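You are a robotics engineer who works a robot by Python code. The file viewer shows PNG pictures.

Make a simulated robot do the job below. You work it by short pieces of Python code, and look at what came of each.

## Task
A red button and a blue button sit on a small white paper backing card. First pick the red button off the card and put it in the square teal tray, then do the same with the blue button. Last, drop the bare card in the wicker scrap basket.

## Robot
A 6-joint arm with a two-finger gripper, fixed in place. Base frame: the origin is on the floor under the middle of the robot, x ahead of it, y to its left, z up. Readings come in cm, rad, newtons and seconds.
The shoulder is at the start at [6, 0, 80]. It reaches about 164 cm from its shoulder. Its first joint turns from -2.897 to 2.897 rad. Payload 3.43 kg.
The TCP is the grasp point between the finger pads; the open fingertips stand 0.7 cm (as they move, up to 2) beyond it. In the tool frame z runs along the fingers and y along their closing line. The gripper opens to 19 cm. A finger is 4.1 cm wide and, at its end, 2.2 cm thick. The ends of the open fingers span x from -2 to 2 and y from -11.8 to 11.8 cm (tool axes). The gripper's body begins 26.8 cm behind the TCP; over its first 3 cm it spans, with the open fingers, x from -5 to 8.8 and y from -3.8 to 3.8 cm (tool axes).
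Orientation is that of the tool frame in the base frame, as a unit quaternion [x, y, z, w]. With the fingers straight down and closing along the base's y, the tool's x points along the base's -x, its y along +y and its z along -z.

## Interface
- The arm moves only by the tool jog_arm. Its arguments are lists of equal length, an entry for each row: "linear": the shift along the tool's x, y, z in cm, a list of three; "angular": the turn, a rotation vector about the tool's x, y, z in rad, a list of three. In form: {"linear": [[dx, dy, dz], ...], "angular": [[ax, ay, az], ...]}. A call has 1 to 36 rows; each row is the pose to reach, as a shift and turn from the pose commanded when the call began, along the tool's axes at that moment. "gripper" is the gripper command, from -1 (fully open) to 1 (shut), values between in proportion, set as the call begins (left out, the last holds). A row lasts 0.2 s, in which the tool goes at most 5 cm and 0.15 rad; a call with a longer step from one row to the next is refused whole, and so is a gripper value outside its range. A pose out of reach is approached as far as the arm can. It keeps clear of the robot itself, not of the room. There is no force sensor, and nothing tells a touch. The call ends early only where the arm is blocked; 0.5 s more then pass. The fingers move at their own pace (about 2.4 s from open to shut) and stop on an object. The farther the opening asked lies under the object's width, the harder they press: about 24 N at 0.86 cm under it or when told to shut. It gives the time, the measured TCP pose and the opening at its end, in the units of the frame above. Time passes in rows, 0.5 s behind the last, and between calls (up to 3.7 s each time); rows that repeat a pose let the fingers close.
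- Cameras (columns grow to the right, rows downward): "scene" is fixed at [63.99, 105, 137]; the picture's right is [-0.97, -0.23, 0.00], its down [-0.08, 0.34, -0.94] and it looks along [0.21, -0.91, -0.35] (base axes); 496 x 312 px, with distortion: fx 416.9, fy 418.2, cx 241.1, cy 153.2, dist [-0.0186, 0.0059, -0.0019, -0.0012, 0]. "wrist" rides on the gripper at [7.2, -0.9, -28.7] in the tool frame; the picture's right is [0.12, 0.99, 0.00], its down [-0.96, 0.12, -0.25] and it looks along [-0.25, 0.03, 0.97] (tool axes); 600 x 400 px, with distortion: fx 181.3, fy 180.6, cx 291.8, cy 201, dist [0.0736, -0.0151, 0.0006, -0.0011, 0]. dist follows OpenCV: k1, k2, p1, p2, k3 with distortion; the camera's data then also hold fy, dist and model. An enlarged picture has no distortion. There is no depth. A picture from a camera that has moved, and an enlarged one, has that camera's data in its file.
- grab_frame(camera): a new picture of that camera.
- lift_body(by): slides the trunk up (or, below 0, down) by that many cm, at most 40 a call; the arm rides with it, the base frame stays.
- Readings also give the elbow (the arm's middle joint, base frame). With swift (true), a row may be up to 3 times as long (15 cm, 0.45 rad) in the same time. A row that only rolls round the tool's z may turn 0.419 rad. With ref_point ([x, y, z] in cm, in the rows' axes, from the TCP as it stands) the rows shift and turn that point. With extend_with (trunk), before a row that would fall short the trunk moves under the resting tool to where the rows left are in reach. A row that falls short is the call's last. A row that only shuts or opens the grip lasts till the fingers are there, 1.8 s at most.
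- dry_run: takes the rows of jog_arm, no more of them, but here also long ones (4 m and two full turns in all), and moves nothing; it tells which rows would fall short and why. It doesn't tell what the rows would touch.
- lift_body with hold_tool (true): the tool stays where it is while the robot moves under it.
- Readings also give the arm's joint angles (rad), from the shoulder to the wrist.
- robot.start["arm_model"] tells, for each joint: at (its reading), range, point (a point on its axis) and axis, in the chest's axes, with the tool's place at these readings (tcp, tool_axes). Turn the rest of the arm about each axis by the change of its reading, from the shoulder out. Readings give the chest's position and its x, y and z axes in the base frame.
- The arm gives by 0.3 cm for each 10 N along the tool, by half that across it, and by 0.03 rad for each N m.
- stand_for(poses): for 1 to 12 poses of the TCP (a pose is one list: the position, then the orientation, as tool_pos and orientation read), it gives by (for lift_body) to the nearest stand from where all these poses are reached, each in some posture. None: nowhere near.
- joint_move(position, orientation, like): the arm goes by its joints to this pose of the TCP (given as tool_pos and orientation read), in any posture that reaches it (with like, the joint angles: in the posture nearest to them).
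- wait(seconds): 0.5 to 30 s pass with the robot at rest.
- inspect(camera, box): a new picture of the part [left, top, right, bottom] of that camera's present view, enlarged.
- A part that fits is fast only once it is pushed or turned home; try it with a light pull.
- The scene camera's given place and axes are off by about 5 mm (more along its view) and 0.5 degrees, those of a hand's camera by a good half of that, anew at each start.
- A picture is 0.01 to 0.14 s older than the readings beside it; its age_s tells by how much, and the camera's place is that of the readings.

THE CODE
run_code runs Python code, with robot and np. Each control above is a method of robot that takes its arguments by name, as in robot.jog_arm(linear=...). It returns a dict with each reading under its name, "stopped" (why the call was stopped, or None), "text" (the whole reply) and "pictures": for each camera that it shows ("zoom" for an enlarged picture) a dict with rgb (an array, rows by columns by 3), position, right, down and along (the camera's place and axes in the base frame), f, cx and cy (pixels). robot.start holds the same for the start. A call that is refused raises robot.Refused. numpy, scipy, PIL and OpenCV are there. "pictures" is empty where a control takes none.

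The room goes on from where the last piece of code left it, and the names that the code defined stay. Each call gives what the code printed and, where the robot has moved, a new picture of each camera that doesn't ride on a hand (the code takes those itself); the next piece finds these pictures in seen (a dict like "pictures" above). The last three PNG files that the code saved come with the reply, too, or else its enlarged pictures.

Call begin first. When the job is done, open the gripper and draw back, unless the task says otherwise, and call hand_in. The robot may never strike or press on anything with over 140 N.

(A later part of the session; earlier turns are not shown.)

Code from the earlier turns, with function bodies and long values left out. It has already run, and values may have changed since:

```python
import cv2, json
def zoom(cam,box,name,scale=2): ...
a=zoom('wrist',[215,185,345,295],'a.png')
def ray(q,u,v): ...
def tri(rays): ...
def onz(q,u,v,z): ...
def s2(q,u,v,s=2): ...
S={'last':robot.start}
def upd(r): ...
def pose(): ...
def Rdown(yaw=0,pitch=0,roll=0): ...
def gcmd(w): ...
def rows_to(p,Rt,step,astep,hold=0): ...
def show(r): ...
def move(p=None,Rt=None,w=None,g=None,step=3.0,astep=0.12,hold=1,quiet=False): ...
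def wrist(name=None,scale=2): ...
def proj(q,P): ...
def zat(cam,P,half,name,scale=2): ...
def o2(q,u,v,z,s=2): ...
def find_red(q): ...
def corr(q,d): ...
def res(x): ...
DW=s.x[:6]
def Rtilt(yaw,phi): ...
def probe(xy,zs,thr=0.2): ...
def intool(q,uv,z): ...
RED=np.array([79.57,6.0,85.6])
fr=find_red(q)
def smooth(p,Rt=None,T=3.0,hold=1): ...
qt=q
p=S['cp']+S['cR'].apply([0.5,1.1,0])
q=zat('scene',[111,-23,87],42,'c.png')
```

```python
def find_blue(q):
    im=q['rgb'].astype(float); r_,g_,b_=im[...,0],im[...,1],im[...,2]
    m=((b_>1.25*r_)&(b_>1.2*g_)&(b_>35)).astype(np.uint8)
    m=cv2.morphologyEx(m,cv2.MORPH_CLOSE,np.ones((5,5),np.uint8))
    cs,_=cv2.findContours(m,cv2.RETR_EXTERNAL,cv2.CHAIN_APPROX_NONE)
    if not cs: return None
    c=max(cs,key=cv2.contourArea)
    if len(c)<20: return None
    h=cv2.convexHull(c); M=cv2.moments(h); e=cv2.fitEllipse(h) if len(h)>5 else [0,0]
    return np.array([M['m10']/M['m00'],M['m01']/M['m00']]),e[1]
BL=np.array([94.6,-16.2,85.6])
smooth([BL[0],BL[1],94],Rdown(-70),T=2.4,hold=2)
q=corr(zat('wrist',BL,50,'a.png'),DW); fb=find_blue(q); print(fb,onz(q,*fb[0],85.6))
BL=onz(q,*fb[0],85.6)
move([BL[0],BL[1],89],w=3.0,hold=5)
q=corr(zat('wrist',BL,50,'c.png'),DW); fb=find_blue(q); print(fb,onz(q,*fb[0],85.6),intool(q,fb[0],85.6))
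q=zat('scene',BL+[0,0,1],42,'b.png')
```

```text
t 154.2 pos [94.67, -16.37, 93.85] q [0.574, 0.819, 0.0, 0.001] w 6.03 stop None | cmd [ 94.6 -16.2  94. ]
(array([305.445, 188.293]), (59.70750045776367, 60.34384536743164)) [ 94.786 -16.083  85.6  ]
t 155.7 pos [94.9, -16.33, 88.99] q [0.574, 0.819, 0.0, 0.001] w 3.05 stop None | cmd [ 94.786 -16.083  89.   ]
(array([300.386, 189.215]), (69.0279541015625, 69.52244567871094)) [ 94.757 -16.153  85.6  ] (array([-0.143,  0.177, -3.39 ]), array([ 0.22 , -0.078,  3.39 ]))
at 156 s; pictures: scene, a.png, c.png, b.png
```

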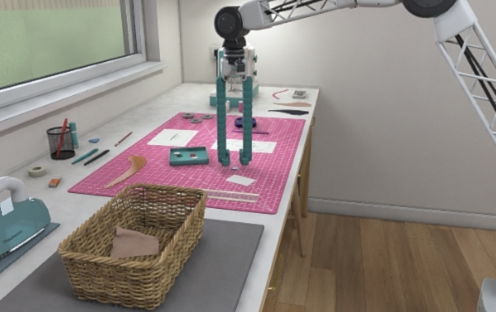

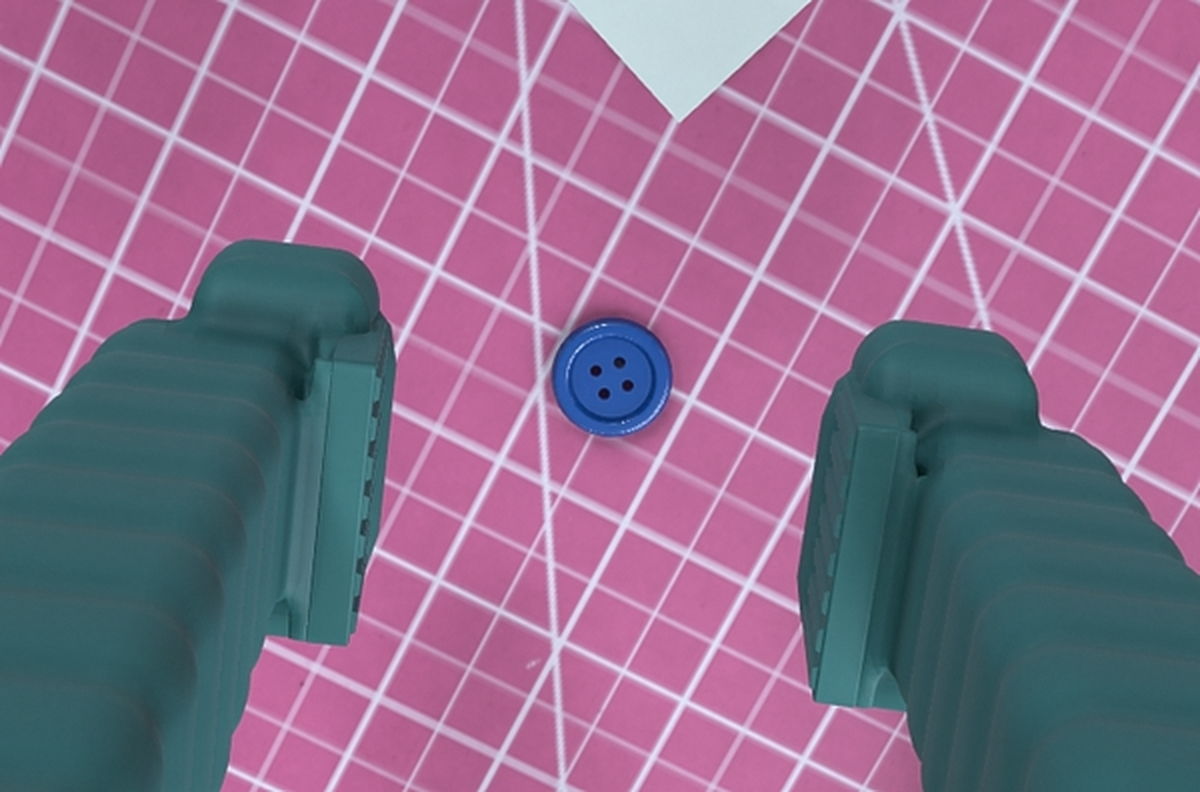

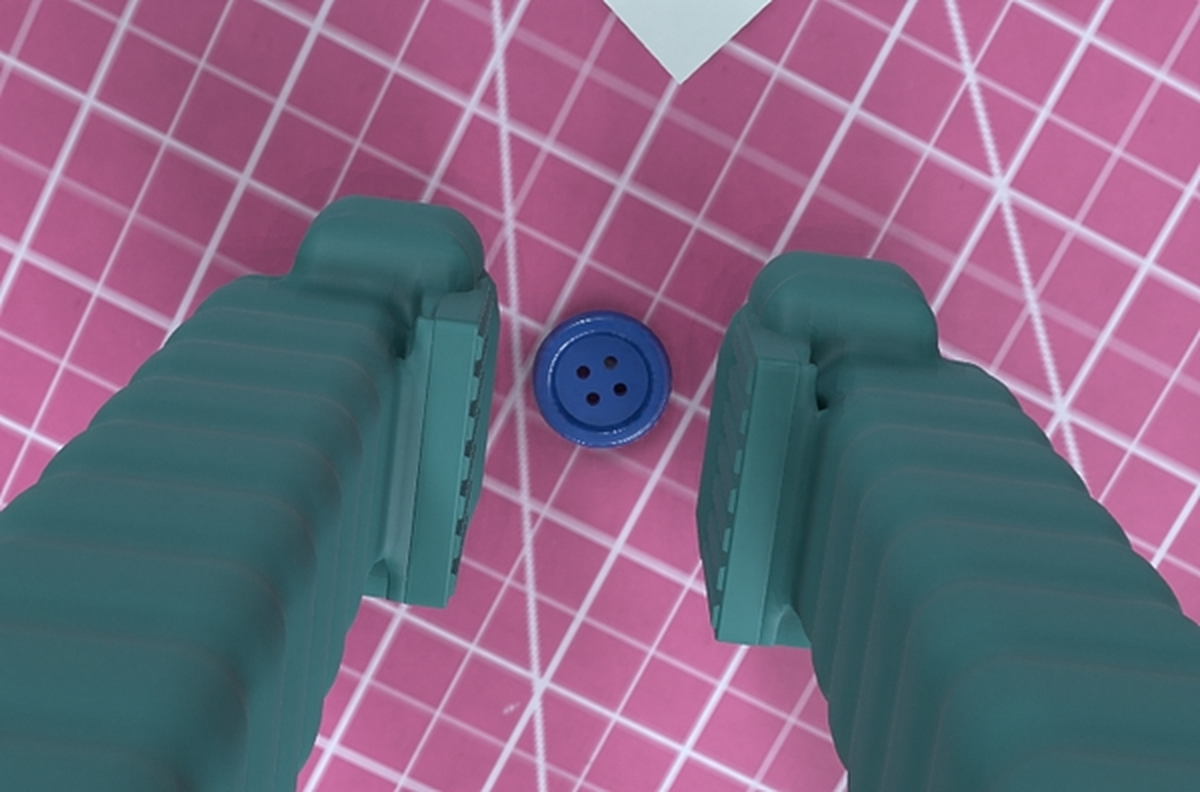

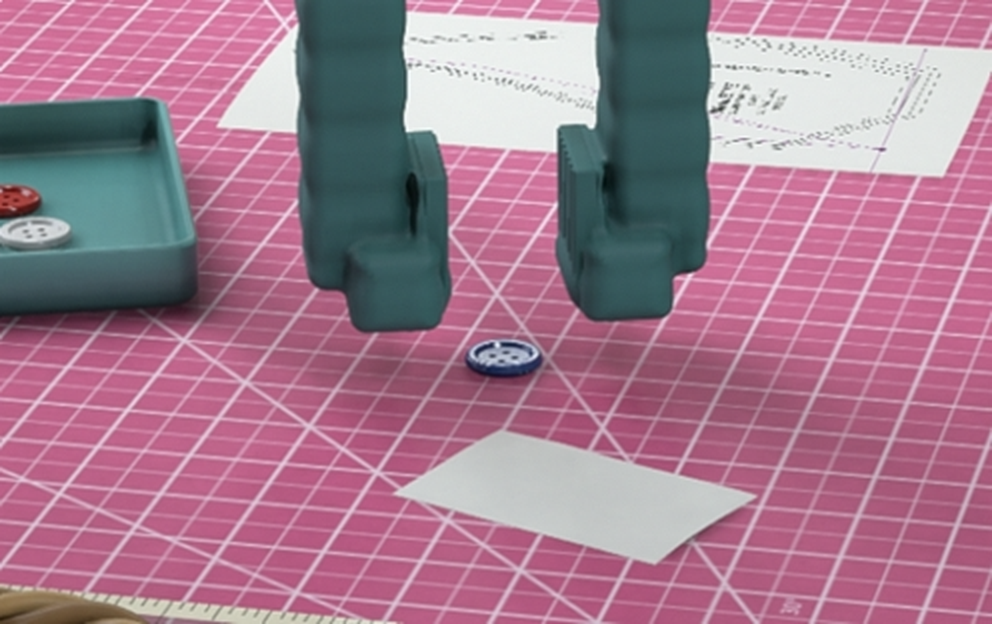

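```python
X,Y=94.7,-16.1
move([X,Y,88.3],w=2.0,hold=4)
move([X,Y,87.4],hold=2)
move([X,Y,86.9],hold=3)
for w in [1.55,1.2,0.87]:
    r=move(w=w,hold=4)
for z in [87.1,87.25,87.4,87.55,87.8,88.6]:
    move([X,Y,z],step=0.2,hold=1)
q=corr(zat('wrist',BL,50,'c.png'),DW)
q=zat('scene',BL+[0,0,1],42,'b.png')
```

```text
t 156.8 pos [94.71, -16.19, 88.28] q [0.574, 0.819, 0.0, 0.001] w 2.05 stop None | cmd [ 94.7 -16.1  88.3]
t 157.6 pos [94.74, -16.15, 87.5] q [0.574, 0.819, 0.0, 0.001] w 2.05 stop None | cmd [ 94.7 -16.1  87.4]
t 158.5 pos [94.72, -16.04, 87.3] q [0.574, 0.819, 0.001, 0.001] w 2.05 stop None | cmd [ 94.7 -16.1  86.9]
t 160.1 pos [94.7, -16.0, 87.29] q [0.574, 0.819, 0.001, 0.001] w 1.47 stop None | cmd [ 94.7 -16.1  86.9]
t 161.7 pos [94.7, -15.99, 87.34] q [0.573, 0.82, -0.001, 0.001] w 1.27 stop None | cmd [ 94.7 -16.1  86.9]
t 163.3 pos [94.81, -16.18, 87.62] q [0.573, 0.82, 0.0, 0.0] w 0.57 stop None | cmd [ 94.7 -16.1  86.9]
t 163.8 pos [94.81, -16.16, 87.63] q [0.573, 0.82, 0.0, 0.0] w 0.52 stop None | cmd [ 94.7 -16.1  87.1]
t 164.3 pos [94.81, -16.13, 87.66] q [0.573, 0.82, 0.0, 0.0] w 0.4 stop None | cmd [ 94.7  -16.1   87.25]
t 164.8 pos [94.74, -15.97, 87.66] q [0.573, 0.82, -0.001, -0.001] w 0.36 stop None | cmd [ 94.7 -16.1  87.4]
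t 165.3 pos [94.69, -15.97, 87.68] q [0.573, 0.82, 0.0, 0.0] w 0.3 stop None | cmd [ 94.7  -16.1   87.55]
t 166.0 pos [94.67, -15.88, 87.71] q [0.573, 0.82, 0.0, 0.0] w 0.81 stop None | cmd [ 94.7 -16.1  87.8]
t 167.3 pos [94.77, -15.9, 88.6] q [0.573, 0.82, 0.0, 0.0] w 0.81 stop None | cmd [ 94.7 -16.1  88.6]
at 167 s; pictures: scene, c.png, b.png
```

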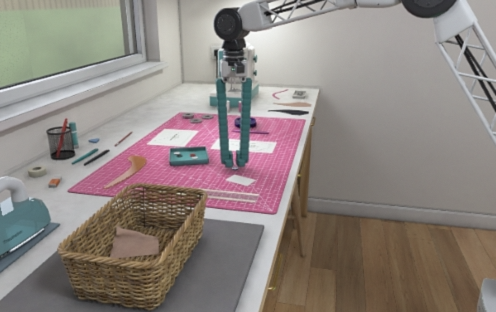

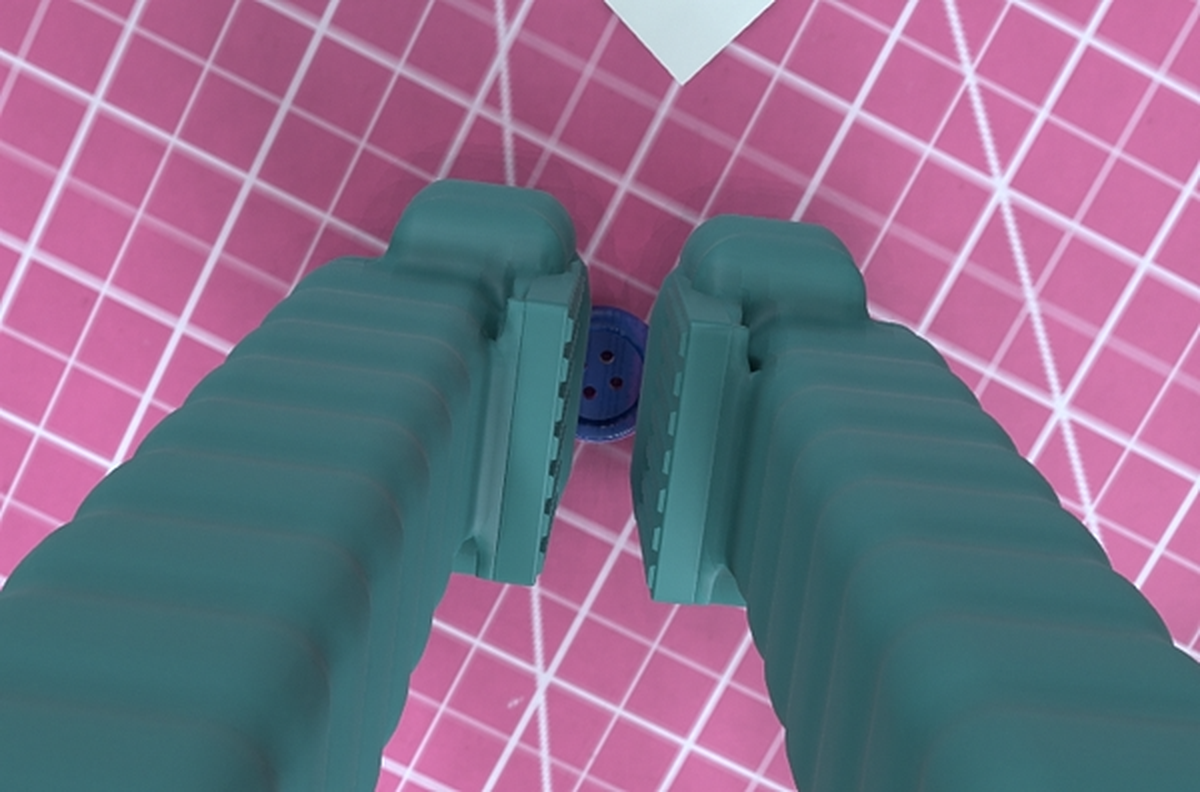

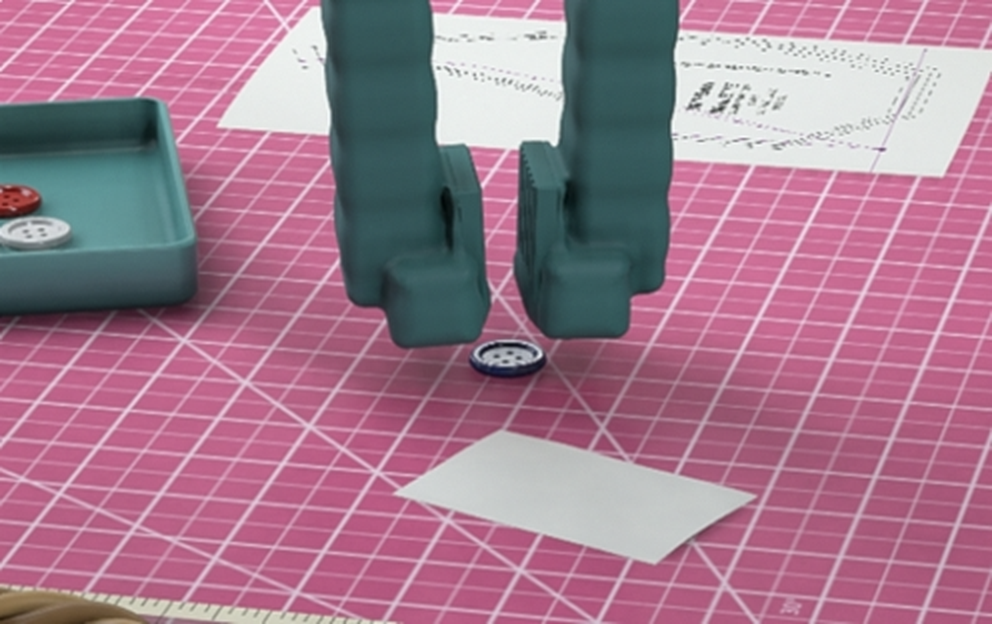

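```python
def try_pick(yaw,zp,ws,X,Y,w0=2.0):
    move([X,Y,88.8],Rdown(yaw),w=2.8,hold=5,quiet=True)
    q=corr(zat('wrist',[X,Y,85.6],50,None),DW); fb=find_blue(q); P=onz(q,*fb[0],85.6); d,dt=intool(q,fb[0],85.6); print('button',P,dt)
    X,Y=(S['cp']+d)[:2]
    move([X,Y,88.0],w=w0,hold=4)
    move([X,Y,87.4],hold=2,quiet=True)
    r=move([X,Y,zp],step=0.3,hold=3); z0=r['tool_pos'][2]
    for w in ws:
        r=move(w=w,hold=4)
        if r['tool_pos'][2]>z0+0.2: break
    return X,Y
X,Y=try_pick(-70,86.65,[1.65,1.32,1.0],X,Y)
q=corr(zat('wrist',BL,50,'c.png'),DW)
q=zat('scene',BL+[0,0,1],42,'b.png')
```

```text
button [ 94.691 -16.031  85.6  ] [-0.066 -0.258  3.07 ]
t 169.7 pos [94.47, -16.11, 88.01] q [0.573, 0.82, 0.0, 0.0] w 1.99 stop None | cmd [ 94.481 -16.251  88.   ]
t 171.7 pos [94.52, -15.99, 87.21] q [0.573, 0.82, 0.0, 0.0] w 1.99 stop None | cmd [ 94.481 -16.251  86.65 ]
t 173.3 pos [94.54, -16.03, 87.21] q [0.573, 0.82, 0.001, 0.0] w 1.55 stop None | cmd [ 94.481 -16.251  86.65 ]
t 174.9 pos [94.52, -16.27, 87.33] q [0.573, 0.819, 0.0, 0.001] w 1.34 stop None | cmd [ 94.481 -16.251  86.65 ]
t 176.5 pos [94.53, -16.2, 87.51] q [0.573, 0.819, 0.0, 0.002] w 1.03 stop None | cmd [ 94.481 -16.251  86.65 ]
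at 177 s; pictures: scene, c.png, b.png
```

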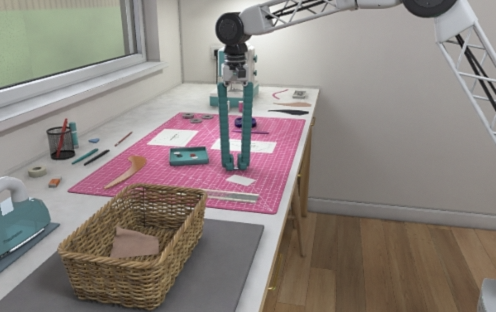

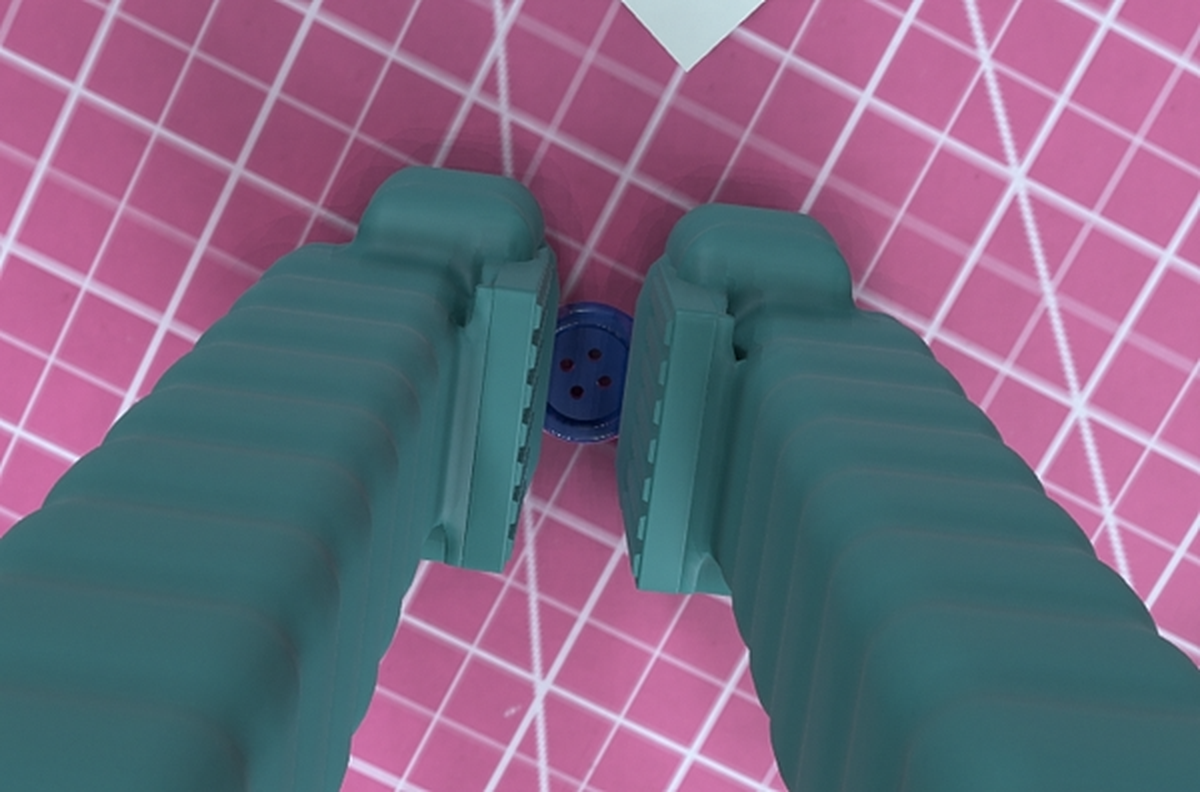

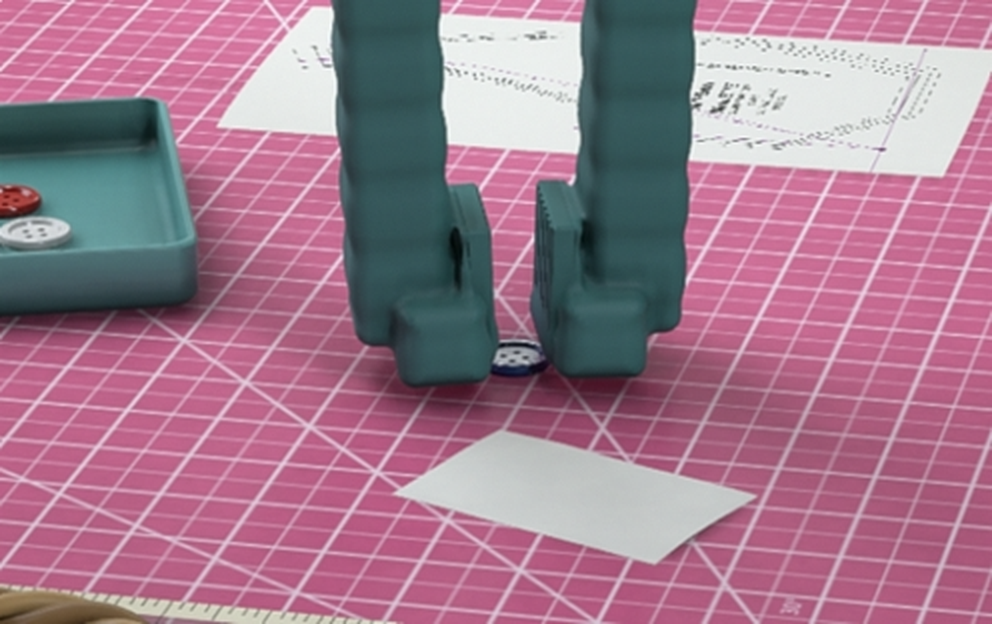

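```python
r=move(w=1.55,hold=4)
q=corr(zat('wrist',BL,50,'a.png'),DW); fb=find_blue(q); print(intool(q,fb[0],85.6))
r=move(w=1.2,hold=4)
q=corr(zat('wrist',BL,50,'c.png'),DW)
q=zat('scene',BL+[0,0,1],42,'b.png')
```

```text
t 178.1 pos [94.65, -16.14, 87.24] q [0.573, 0.819, 0.0, 0.002] w 1.66 stop None | cmd [ 94.481 -16.251  86.65 ]
(array([-0.09 ,  0.026, -1.64 ]), array([ 0.061, -0.079,  1.64 ]))
t 179.7 pos [94.62, -16.17, 87.26] q [0.573, 0.819, -0.001, 0.001] w 1.27 stop None | cmd [ 94.481 -16.251  86.65 ]
at 180 s; pictures: scene, a.png, c.png, b.png
```

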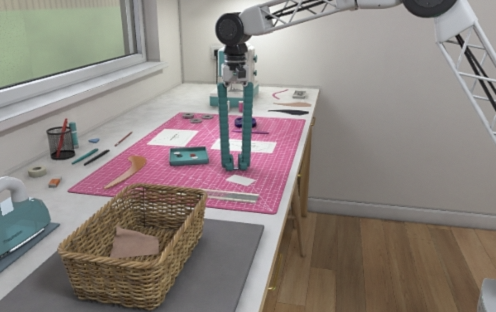

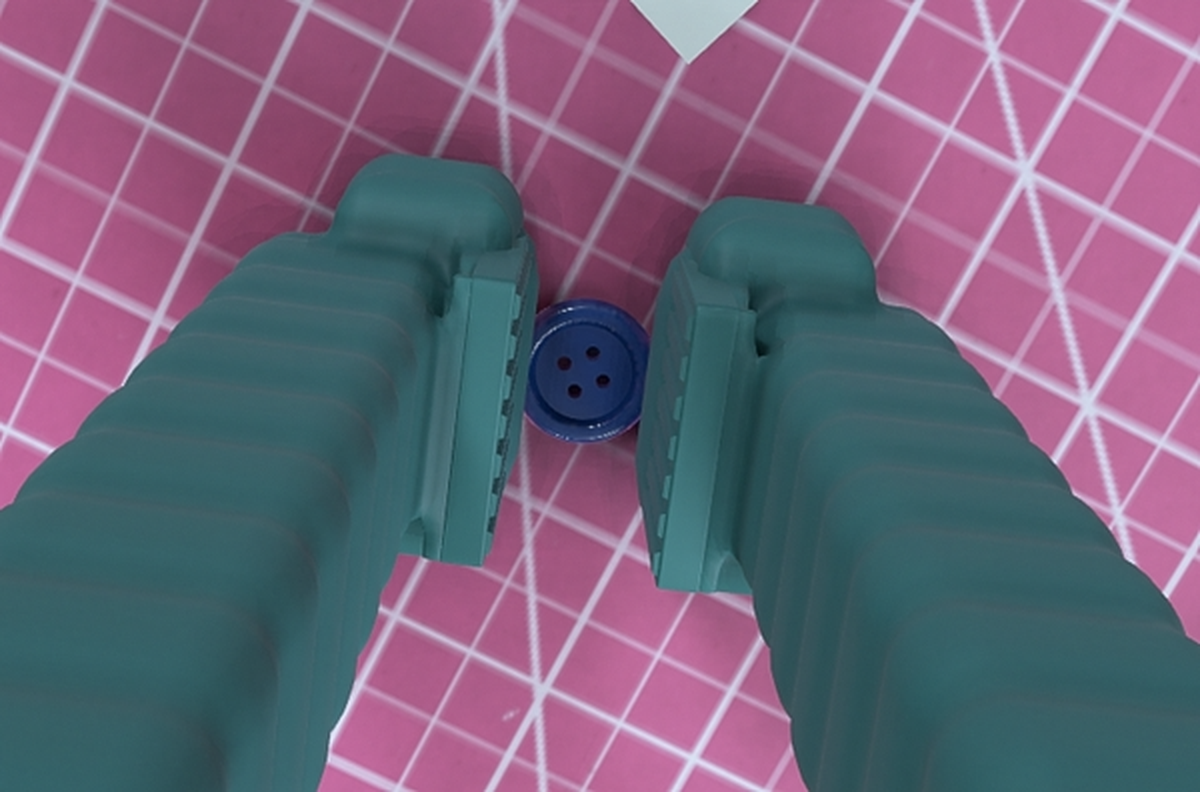

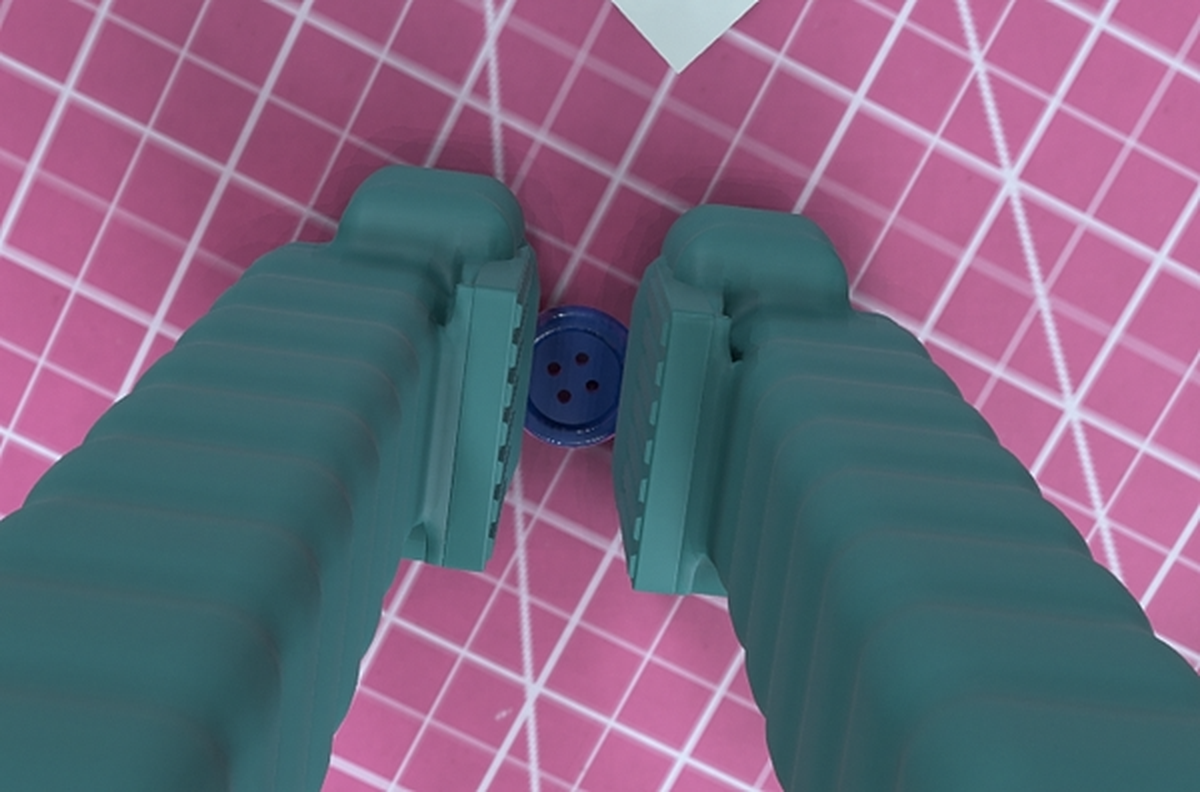

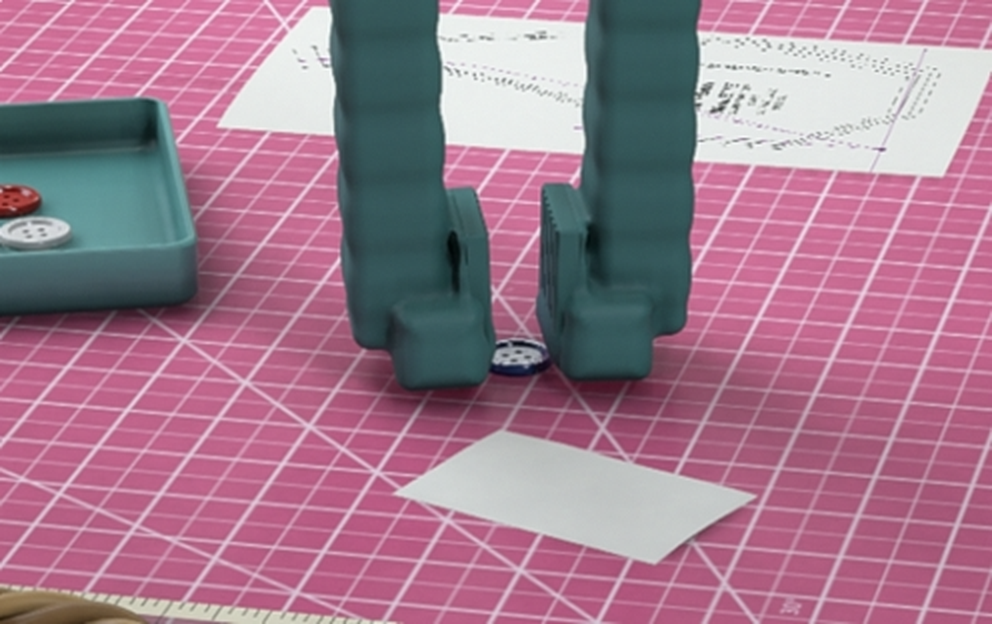

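```python
r=move(w=0.87,hold=4)
if r['gripper_width']>1.1:
    for z in [87.0,87.25,87.4,87.55,87.8,88.6]:
        move([X,Y,z],step=0.2,hold=1)
q=corr(zat('wrist',BL,50,'c.png'),DW)
q=zat('scene',BL+[0,0,1],42,'b.png')
```

```text
t 181.3 pos [94.51, -16.26, 87.45] q [0.573, 0.819, -0.002, 0.002] w 0.97 stop None | cmd [ 94.481 -16.251  86.65 ]
at 181 s; pictures: scene, c.png, b.png
```

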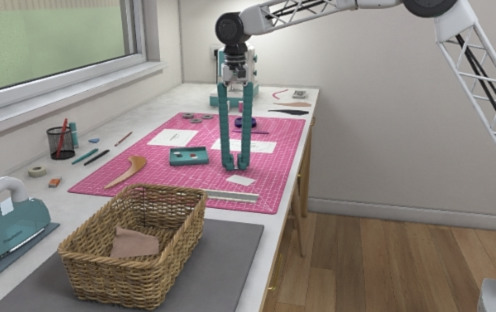

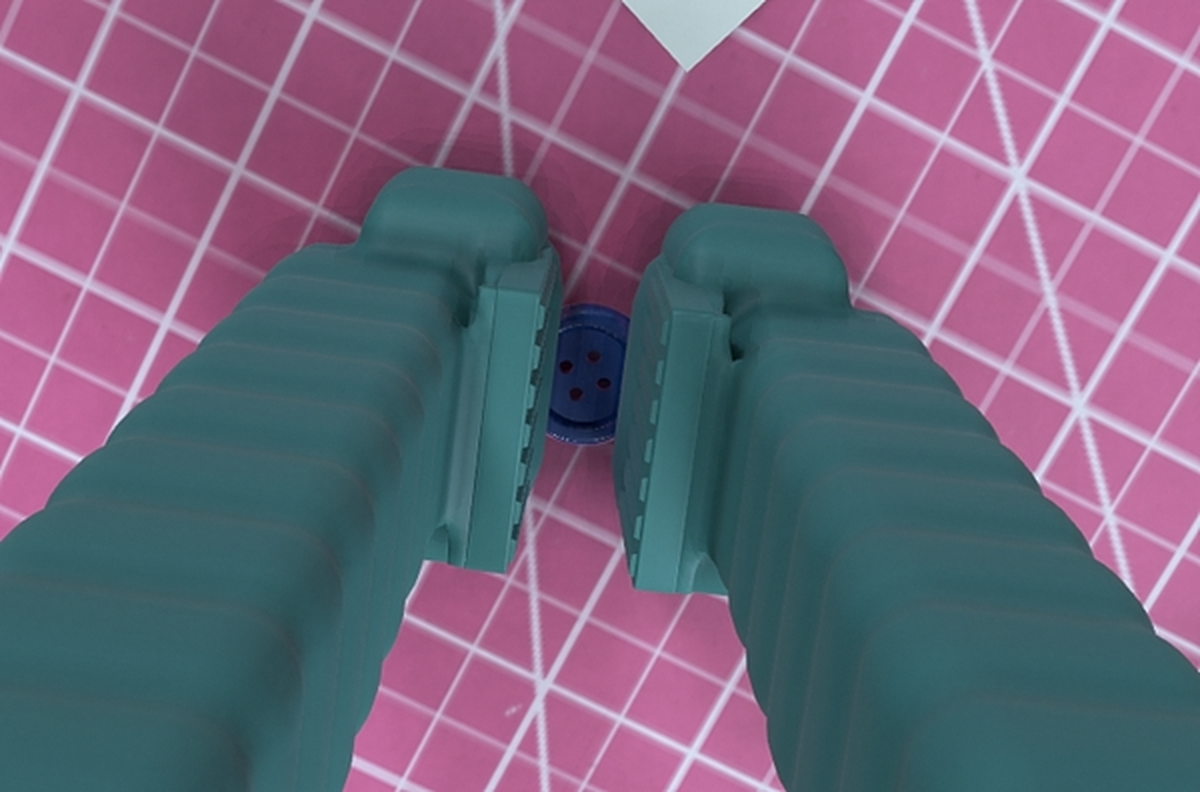

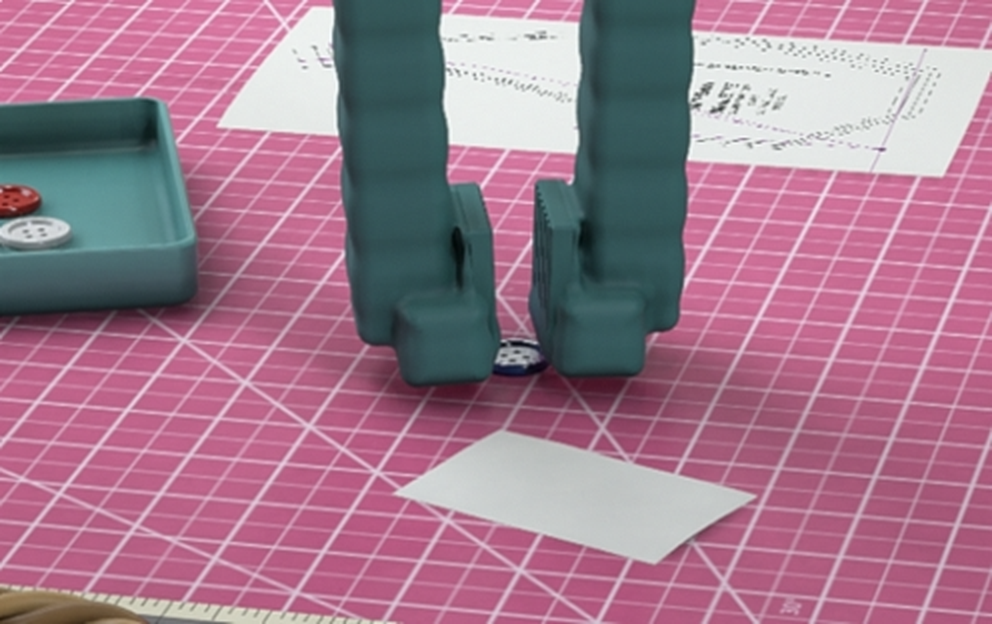

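```python
move(w=2.0,hold=3)
move([X,Y,88.8],step=0.6,hold=0)
X,Y=try_pick(-30,86.8,[1.55,1.2,0.87],X,Y)
if S['last']['gripper_width']>1.1:
    for z in [87.0,87.25,87.4,87.55,87.8,88.6]:
        move([X,Y,z],step=0.2,hold=1)
q=corr(zat('wrist',BL,50,'c.png'),DW)
q=zat('scene',BL+[0,0,1],42,'b.png')
```

```text
STOPPED clock: 182.4
tool_pos: [94.59, -16.14, 87.24]
orientation: [0.574, 0.819, 0.001, -0.001]
gripper_width: 1.96
joint angles: [0.182, 0.525, 0.0, 1.335, 0.002, 1.283, 1.04]
elbow: [44.8, -6.68, 138.57]
joints allow a turn about the tool's z of: [1.92, -4.014]
trunk travel left (down, up): [-17.5, 6.5]
chest position: [0.03, 0.1, 80.02]
chest axes: [[1.0, 0.0001, -0.0001], [-0.0001, 1.0, 0.0], [0.0001, 0.0, 1.0]]
stopped in row 2: the arm was blocked; the commanded pose is now the measured one
t 183.5 pos [94.62, -16.34, 88.85] q [0.574, 0.819, 0.001, -0.001] w 1.96 stop None | cmd [ 94.481 -16.251  88.8  ]
button [ 94.444 -16.293  85.6  ] [ 0.154 -0.021  3.169]
t 186.9 pos [94.44, -16.32, 87.91] q [0.257, 0.966, -0.003, 0.002] w 1.95 stop None | cmd [ 94.345 -16.214  88.   ]
t 188.9 pos [94.25, -16.15, 87.28] q [0.257, 0.966, -0.002, 0.002] w 1.95 stop None | cmd [ 94.345 -16.214  86.8  ]
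t 190.5 pos [94.23, -16.15, 87.28] q [0.257, 0.966, -0.002, 0.002] w 1.59 stop None | cmd [ 94.345 -16.214  86.8  ]
t 192.1 pos [94.24, -16.15, 87.31] q [0.259, 0.966, -0.001, 0.004] w 1.25 stop None | cmd [ 94.345 -16.214  86.8  ]
t 193.7 pos [94.43, -16.23, 87.36] q [0.258, 0.966, -0.002, 0.002] w 1.0 stop None | cmd [ 94.345 -16.214  86.8  ]
at 194 s; pictures: scene, c.png, b.png
```

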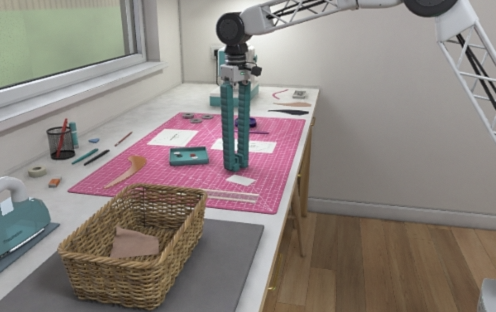

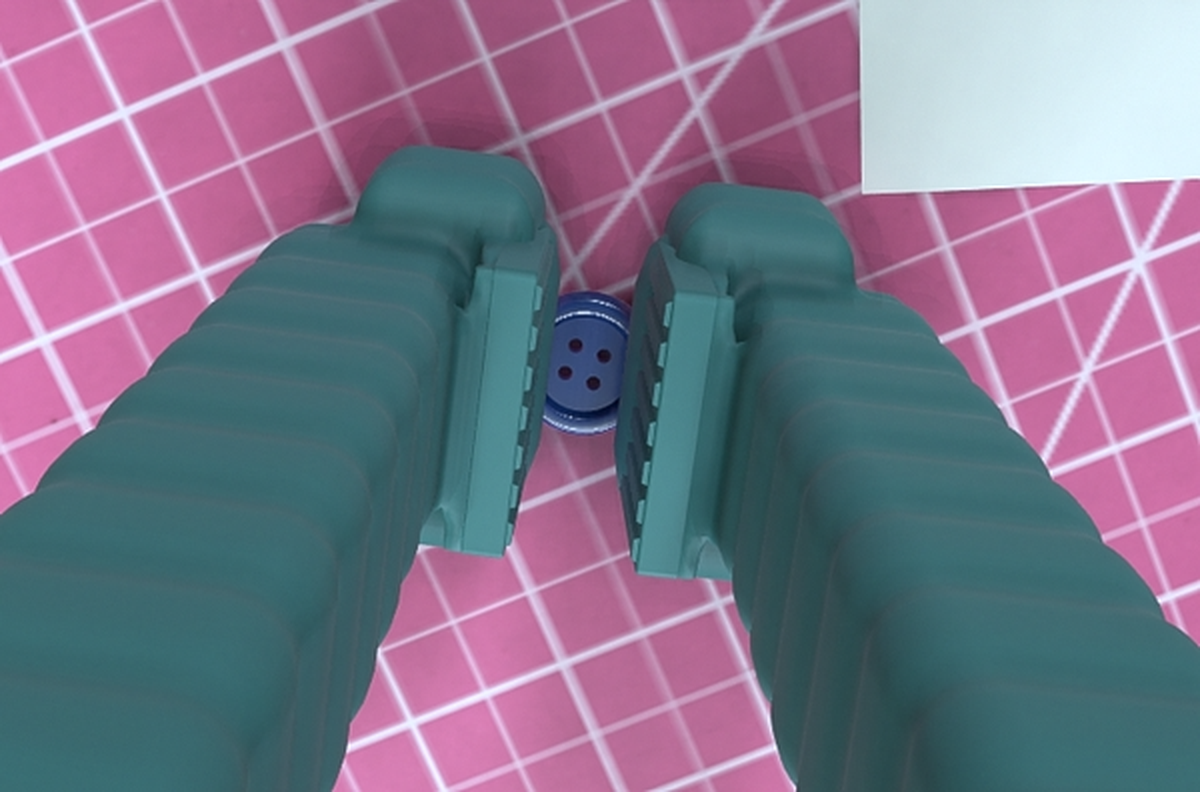

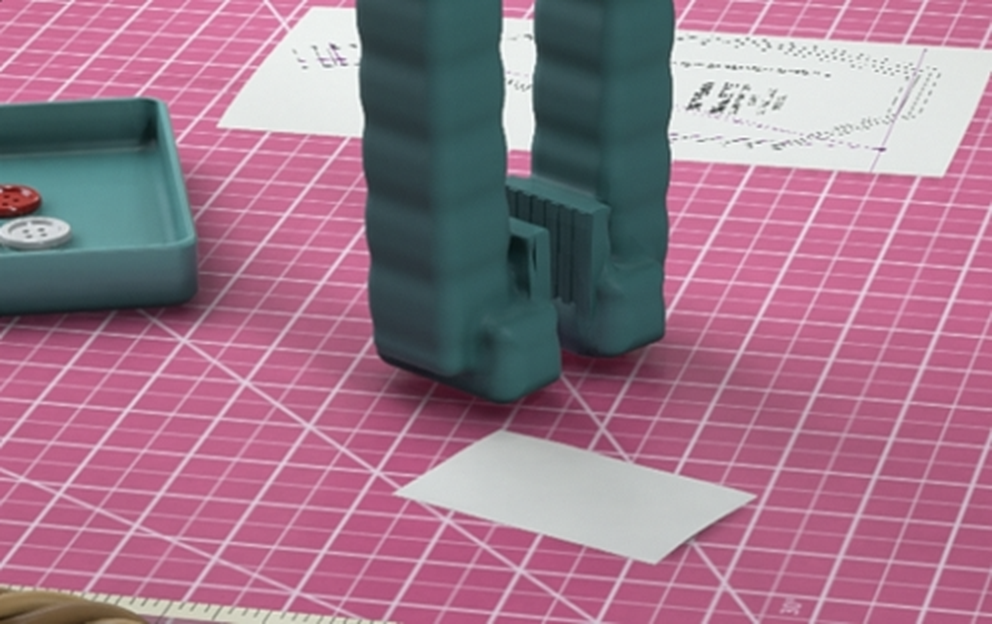

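```python
for z in [87.1,87.3,87.5,87.8,88.6]:
    move([X,Y,z],step=0.2,hold=1)
q=corr(zat('wrist',BL,50,'c.png'),DW)
q=zat('scene',BL+[0,0,1],42,'b.png')
```

```text
t 194.4 pos [94.44, -16.23, 87.39] q [0.258, 0.966, -0.001, 0.001] w 1.0 stop None | cmd [ 94.345 -16.214  87.1  ]
t 195.6 pos [94.46, -16.25, 87.6] q [0.258, 0.966, -0.002, 0.002] w 0.05 stop None | cmd [ 94.345 -16.214  87.3  ]
t 196.3 pos [94.47, -16.25, 87.62] q [0.258, 0.966, -0.001, 0.001] w 0.0 stop None | cmd [ 94.345 -16.214  87.5  ]
t 197.4 pos [94.27, -16.11, 87.77] q [0.258, 0.966, -0.001, 0.001] w 0.85 stop None | cmd [ 94.345 -16.214  87.8  ]
t 198.5 pos [94.31, -16.21, 88.62] q [0.258, 0.966, -0.001, 0.001] w 0.85 stop None | cmd [ 94.345 -16.214  88.6  ]
at 199 s; pictures: scene, c.png, b.png
```

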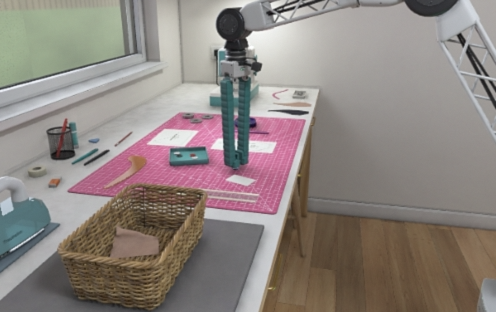

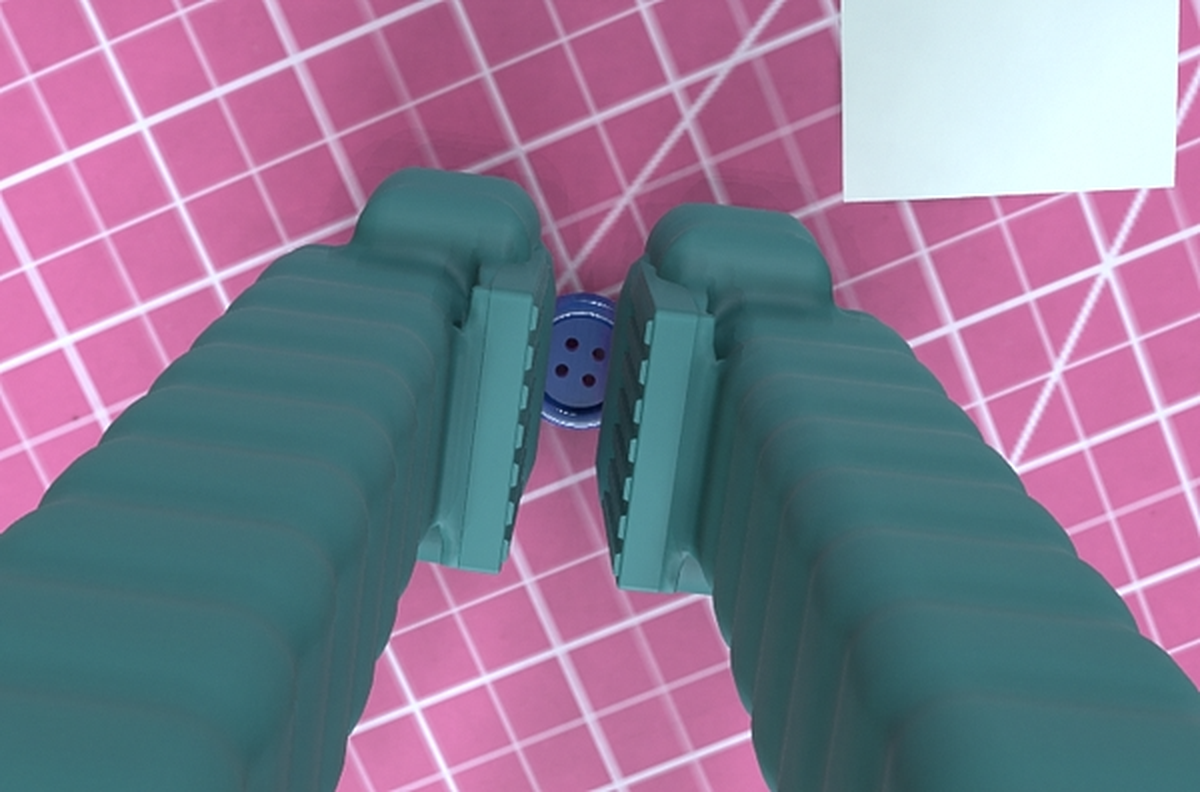

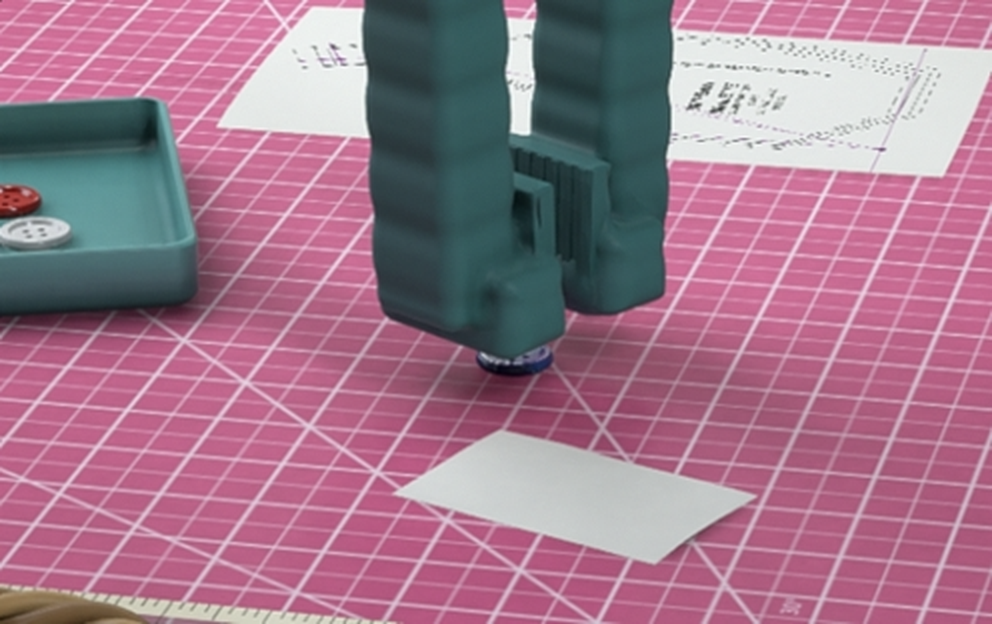

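```python
def pick2(yaw,phi,xo,zc,pre,ws,X,Y):
    Rt=Rtilt(yaw,phi); fw=Rdown(yaw).apply([1,0,0])
    off=fw*(1.0*np.sin(np.radians(phi))+xo*np.cos(np.radians(phi)))
    move([X-off[0],Y-off[1],zc+1.2],Rt,w=2.8,hold=5,quiet=True)
    for k in range(2):
        q=corr(zat('wrist',[X,Y,85.6],50,None),DW); fb=find_blue(q); P=onz(q,*fb[0],85.6); d,dt=intool(q,fb[0],85.6); print('button',P,dt)
        T=(S['cp']+(d-off)*(1 if k==0 else 0.6))[:2]
        move([T[0],T[1],zc+0.6],w=2.2,hold=4)
    move([T[0],T[1],zc],hold=2,quiet=True)
    r=move([T[0],T[1],zc-pre],step=0.3,hold=2); z0=r['tool_pos'][2]
    q=corr(zat('wrist',[X,Y,85.6],50,None),DW); fb=find_blue(q); print('down',intool(q,fb[0],85.6)[1])
    for w in ws:
        r=move(w=w,hold=4)
    return P[0],P[1]
def lift_test(dz=1.4):
    p=S['cp'].copy(); z=S['last']['tool_pos'][2]
    for zz in [z-0.2,z,z+0.2,z+0.5,z+dz]:
        move([p[0],p[1],zz],step=0.2,hold=1)
X,Y=pick2(-45,5,-1.05,87.42,0.65,[1.15],94.45,-16.2)
lift_test()
q=corr(zat('wrist',BL,50,'c.png'),DW)
q=zat('scene',BL+[0,0,1],42,'b.png')
```

```text
button [ 94.437 -16.243  85.6  ] [-1.296 -0.071  3.002]
t 201.3 pos [93.71, -15.59, 88.05] q [0.381, 0.924, 0.015, -0.04] w 2.26 stop None | cmd [ 93.781 -15.627  88.02 ]
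button [ 94.486 -16.359  85.6  ] [-1.297  0.008  2.348]
t 202.4 pos [93.76, -15.59, 88.09] q [0.381, 0.924, 0.015, -0.04] w 2.26 stop None | cmd [ 93.839 -15.682  88.02 ]
t 204.2 pos [93.71, -15.68, 87.29] q [0.381, 0.924, 0.015, -0.038] w 2.26 stop None | cmd [ 93.839 -15.682  86.77 ]
down [-1.209  0.087  1.597]
t 206.0 pos [93.78, -15.64, 87.37] q [0.381, 0.924, 0.015, -0.037] w 1.28 stop None | cmd [ 93.839 -15.682  86.77 ]
t 207.4 pos [93.75, -15.73, 87.64] q [0.381, 0.924, 0.016, -0.036] w 0.92 stop None | cmd [ 93.839 -15.682  87.17 ]
t 208.2 pos [93.91, -15.75, 87.47] q [0.381, 0.924, 0.015, -0.038] w 0.92 stop None | cmd [ 93.839 -15.682  87.37 ]
t 208.9 pos [93.92, -15.75, 87.51] q [0.381, 0.924, 0.015, -0.038] w 0.87 stop None | cmd [ 93.839 -15.682  87.57 ]
t 209.8 pos [93.9, -15.7, 87.91] q [0.381, 0.924, 0.015, -0.038] w 1.13 stop None | cmd [ 93.839 -15.682  87.87 ]
t 211.2 pos [93.96, -15.62, 88.85] q [0.381, 0.924, 0.015, -0.038] w 1.13 stop None | cmd [ 93.839 -15.682  88.77 ]
at 211 s; pictures: scene, c.png, b.png
```

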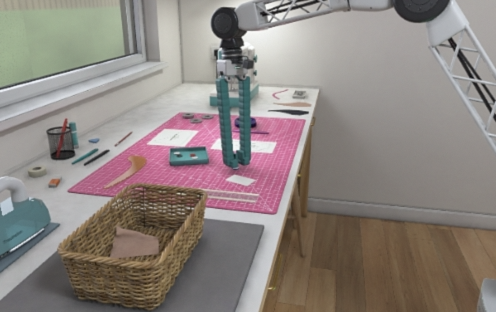

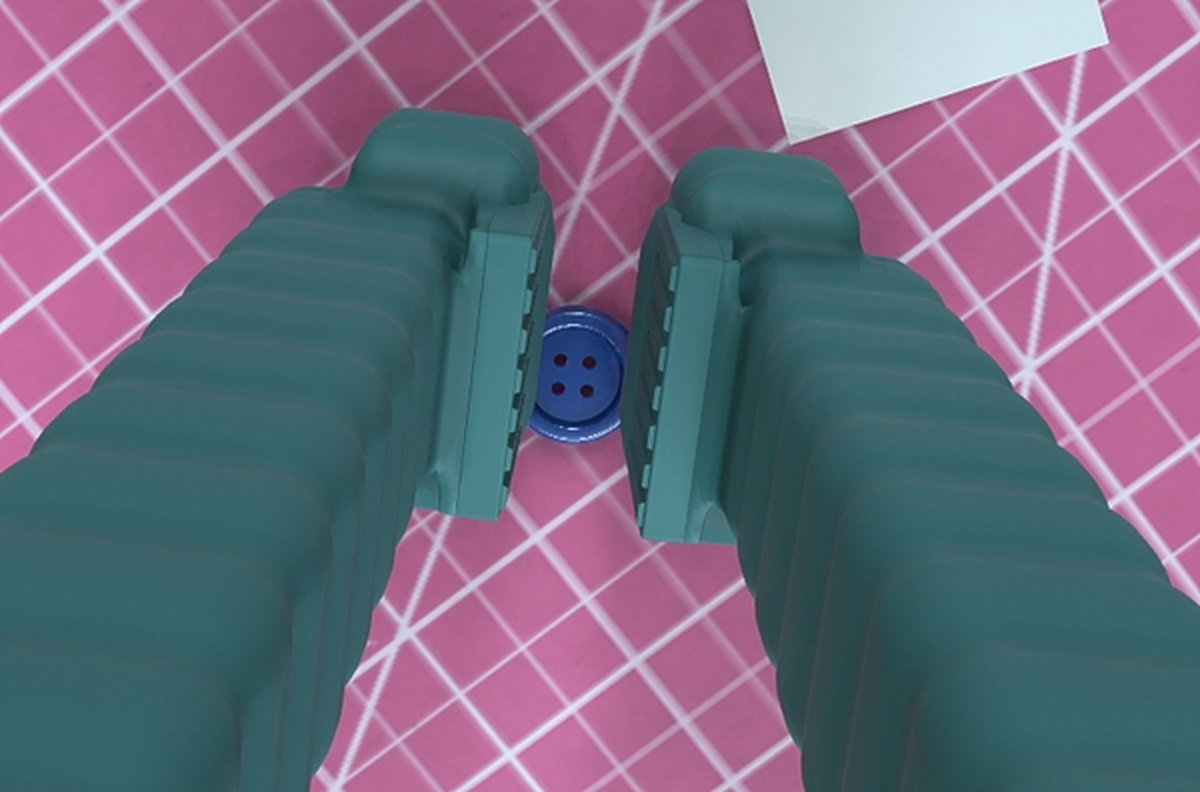

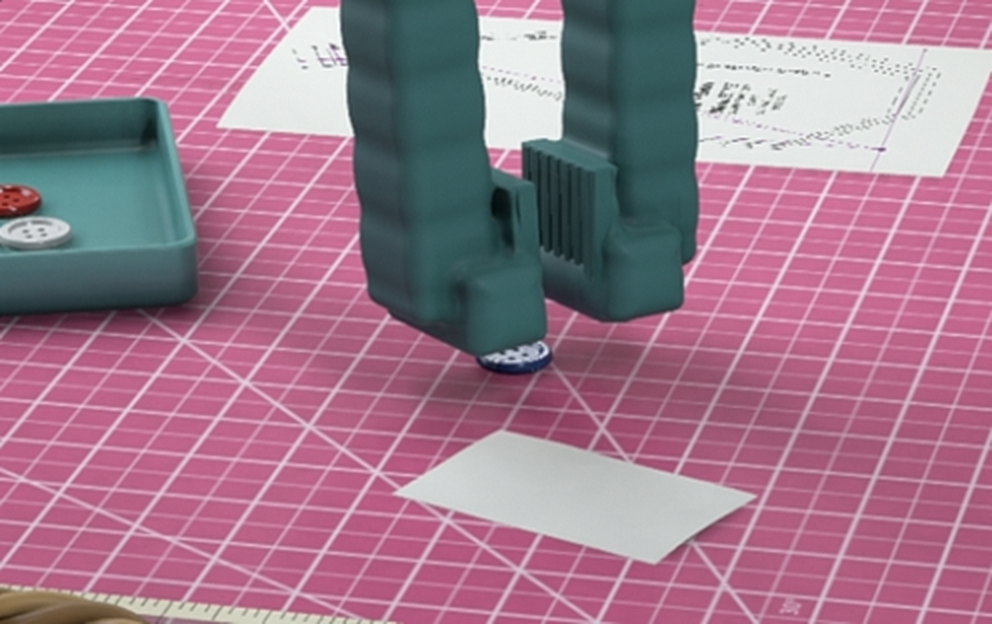

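```python
X,Y=pick2(-88,0,0,87.35,0.5,[1.55,1.2,0.87],X,Y)
q=corr(zat('wrist',BL,50,'a.png'),DW)
lift_test()
q=corr(zat('wrist',BL,50,'c.png'),DW)
q=zat('scene',BL+[0,0,1],42,'b.png')
```

```text
button [ 94.475 -16.392  85.6  ] [ 0.023 -0.     3.   ]
t 214.7 pos [94.47, -16.37, 87.84] q [0.696, 0.718, -0.002, -0.001] w 2.14 stop None | cmd [ 94.481 -16.34   87.95 ]
button [ 94.55  -16.323  85.6  ] [0.047 0.091 2.24 ]
t 215.8 pos [94.35, -16.43, 87.96] q [0.696, 0.718, -0.002, -0.001] w 2.14 stop None | cmd [ 94.529 -16.312  87.95 ]
t 217.4 pos [94.47, -16.45, 87.3] q [0.696, 0.718, -0.001, 0.0] w 2.14 stop None | cmd [ 94.529 -16.312  86.85 ]
down [0.168 0.058 1.7  ]
t 219.0 pos [94.4, -16.18, 87.24] q [0.694, 0.72, -0.001, 0.001] w 1.65 stop None | cmd [ 94.529 -16.312  86.85 ]
t 220.4 pos [94.42, -16.17, 87.24] q [0.694, 0.72, -0.001, 0.001] w 1.25 stop None | cmd [ 94.529 -16.312  86.85 ]
t 222.0 pos [94.67, -16.2, 87.26] q [0.693, 0.721, 0.0, 0.001] w 0.95 stop None | cmd [ 94.529 -16.312  86.85 ]
t 222.7 pos [94.67, -16.2, 87.26] q [0.693, 0.721, 0.001, 0.0] w 0.95 stop None | cmd [ 94.529 -16.312  87.06 ]
t 223.4 pos [94.45, -16.36, 87.33] q [0.694, 0.72, 0.0, 0.0] w 0.88 stop None | cmd [ 94.529 -16.312  87.26 ]
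t 224.1 pos [94.54, -16.38, 87.34] q [0.694, 0.72, 0.0, 0.001] w 0.88 stop None | cmd [ 94.529 -16.312  87.46 ]
t 225.0 pos [94.53, -16.34, 87.84] q [0.694, 0.72, 0.0, 0.001] w 0.88 stop None | cmd [ 94.529 -16.312  87.76 ]
t 226.3 pos [94.61, -16.36, 88.6] q [0.694, 0.72, 0.0, 0.001] w 0.88 stop None | cmd [ 94.529 -16.312  88.66 ]
at 226 s; pictures: scene, a.png, c.png, b.png
```

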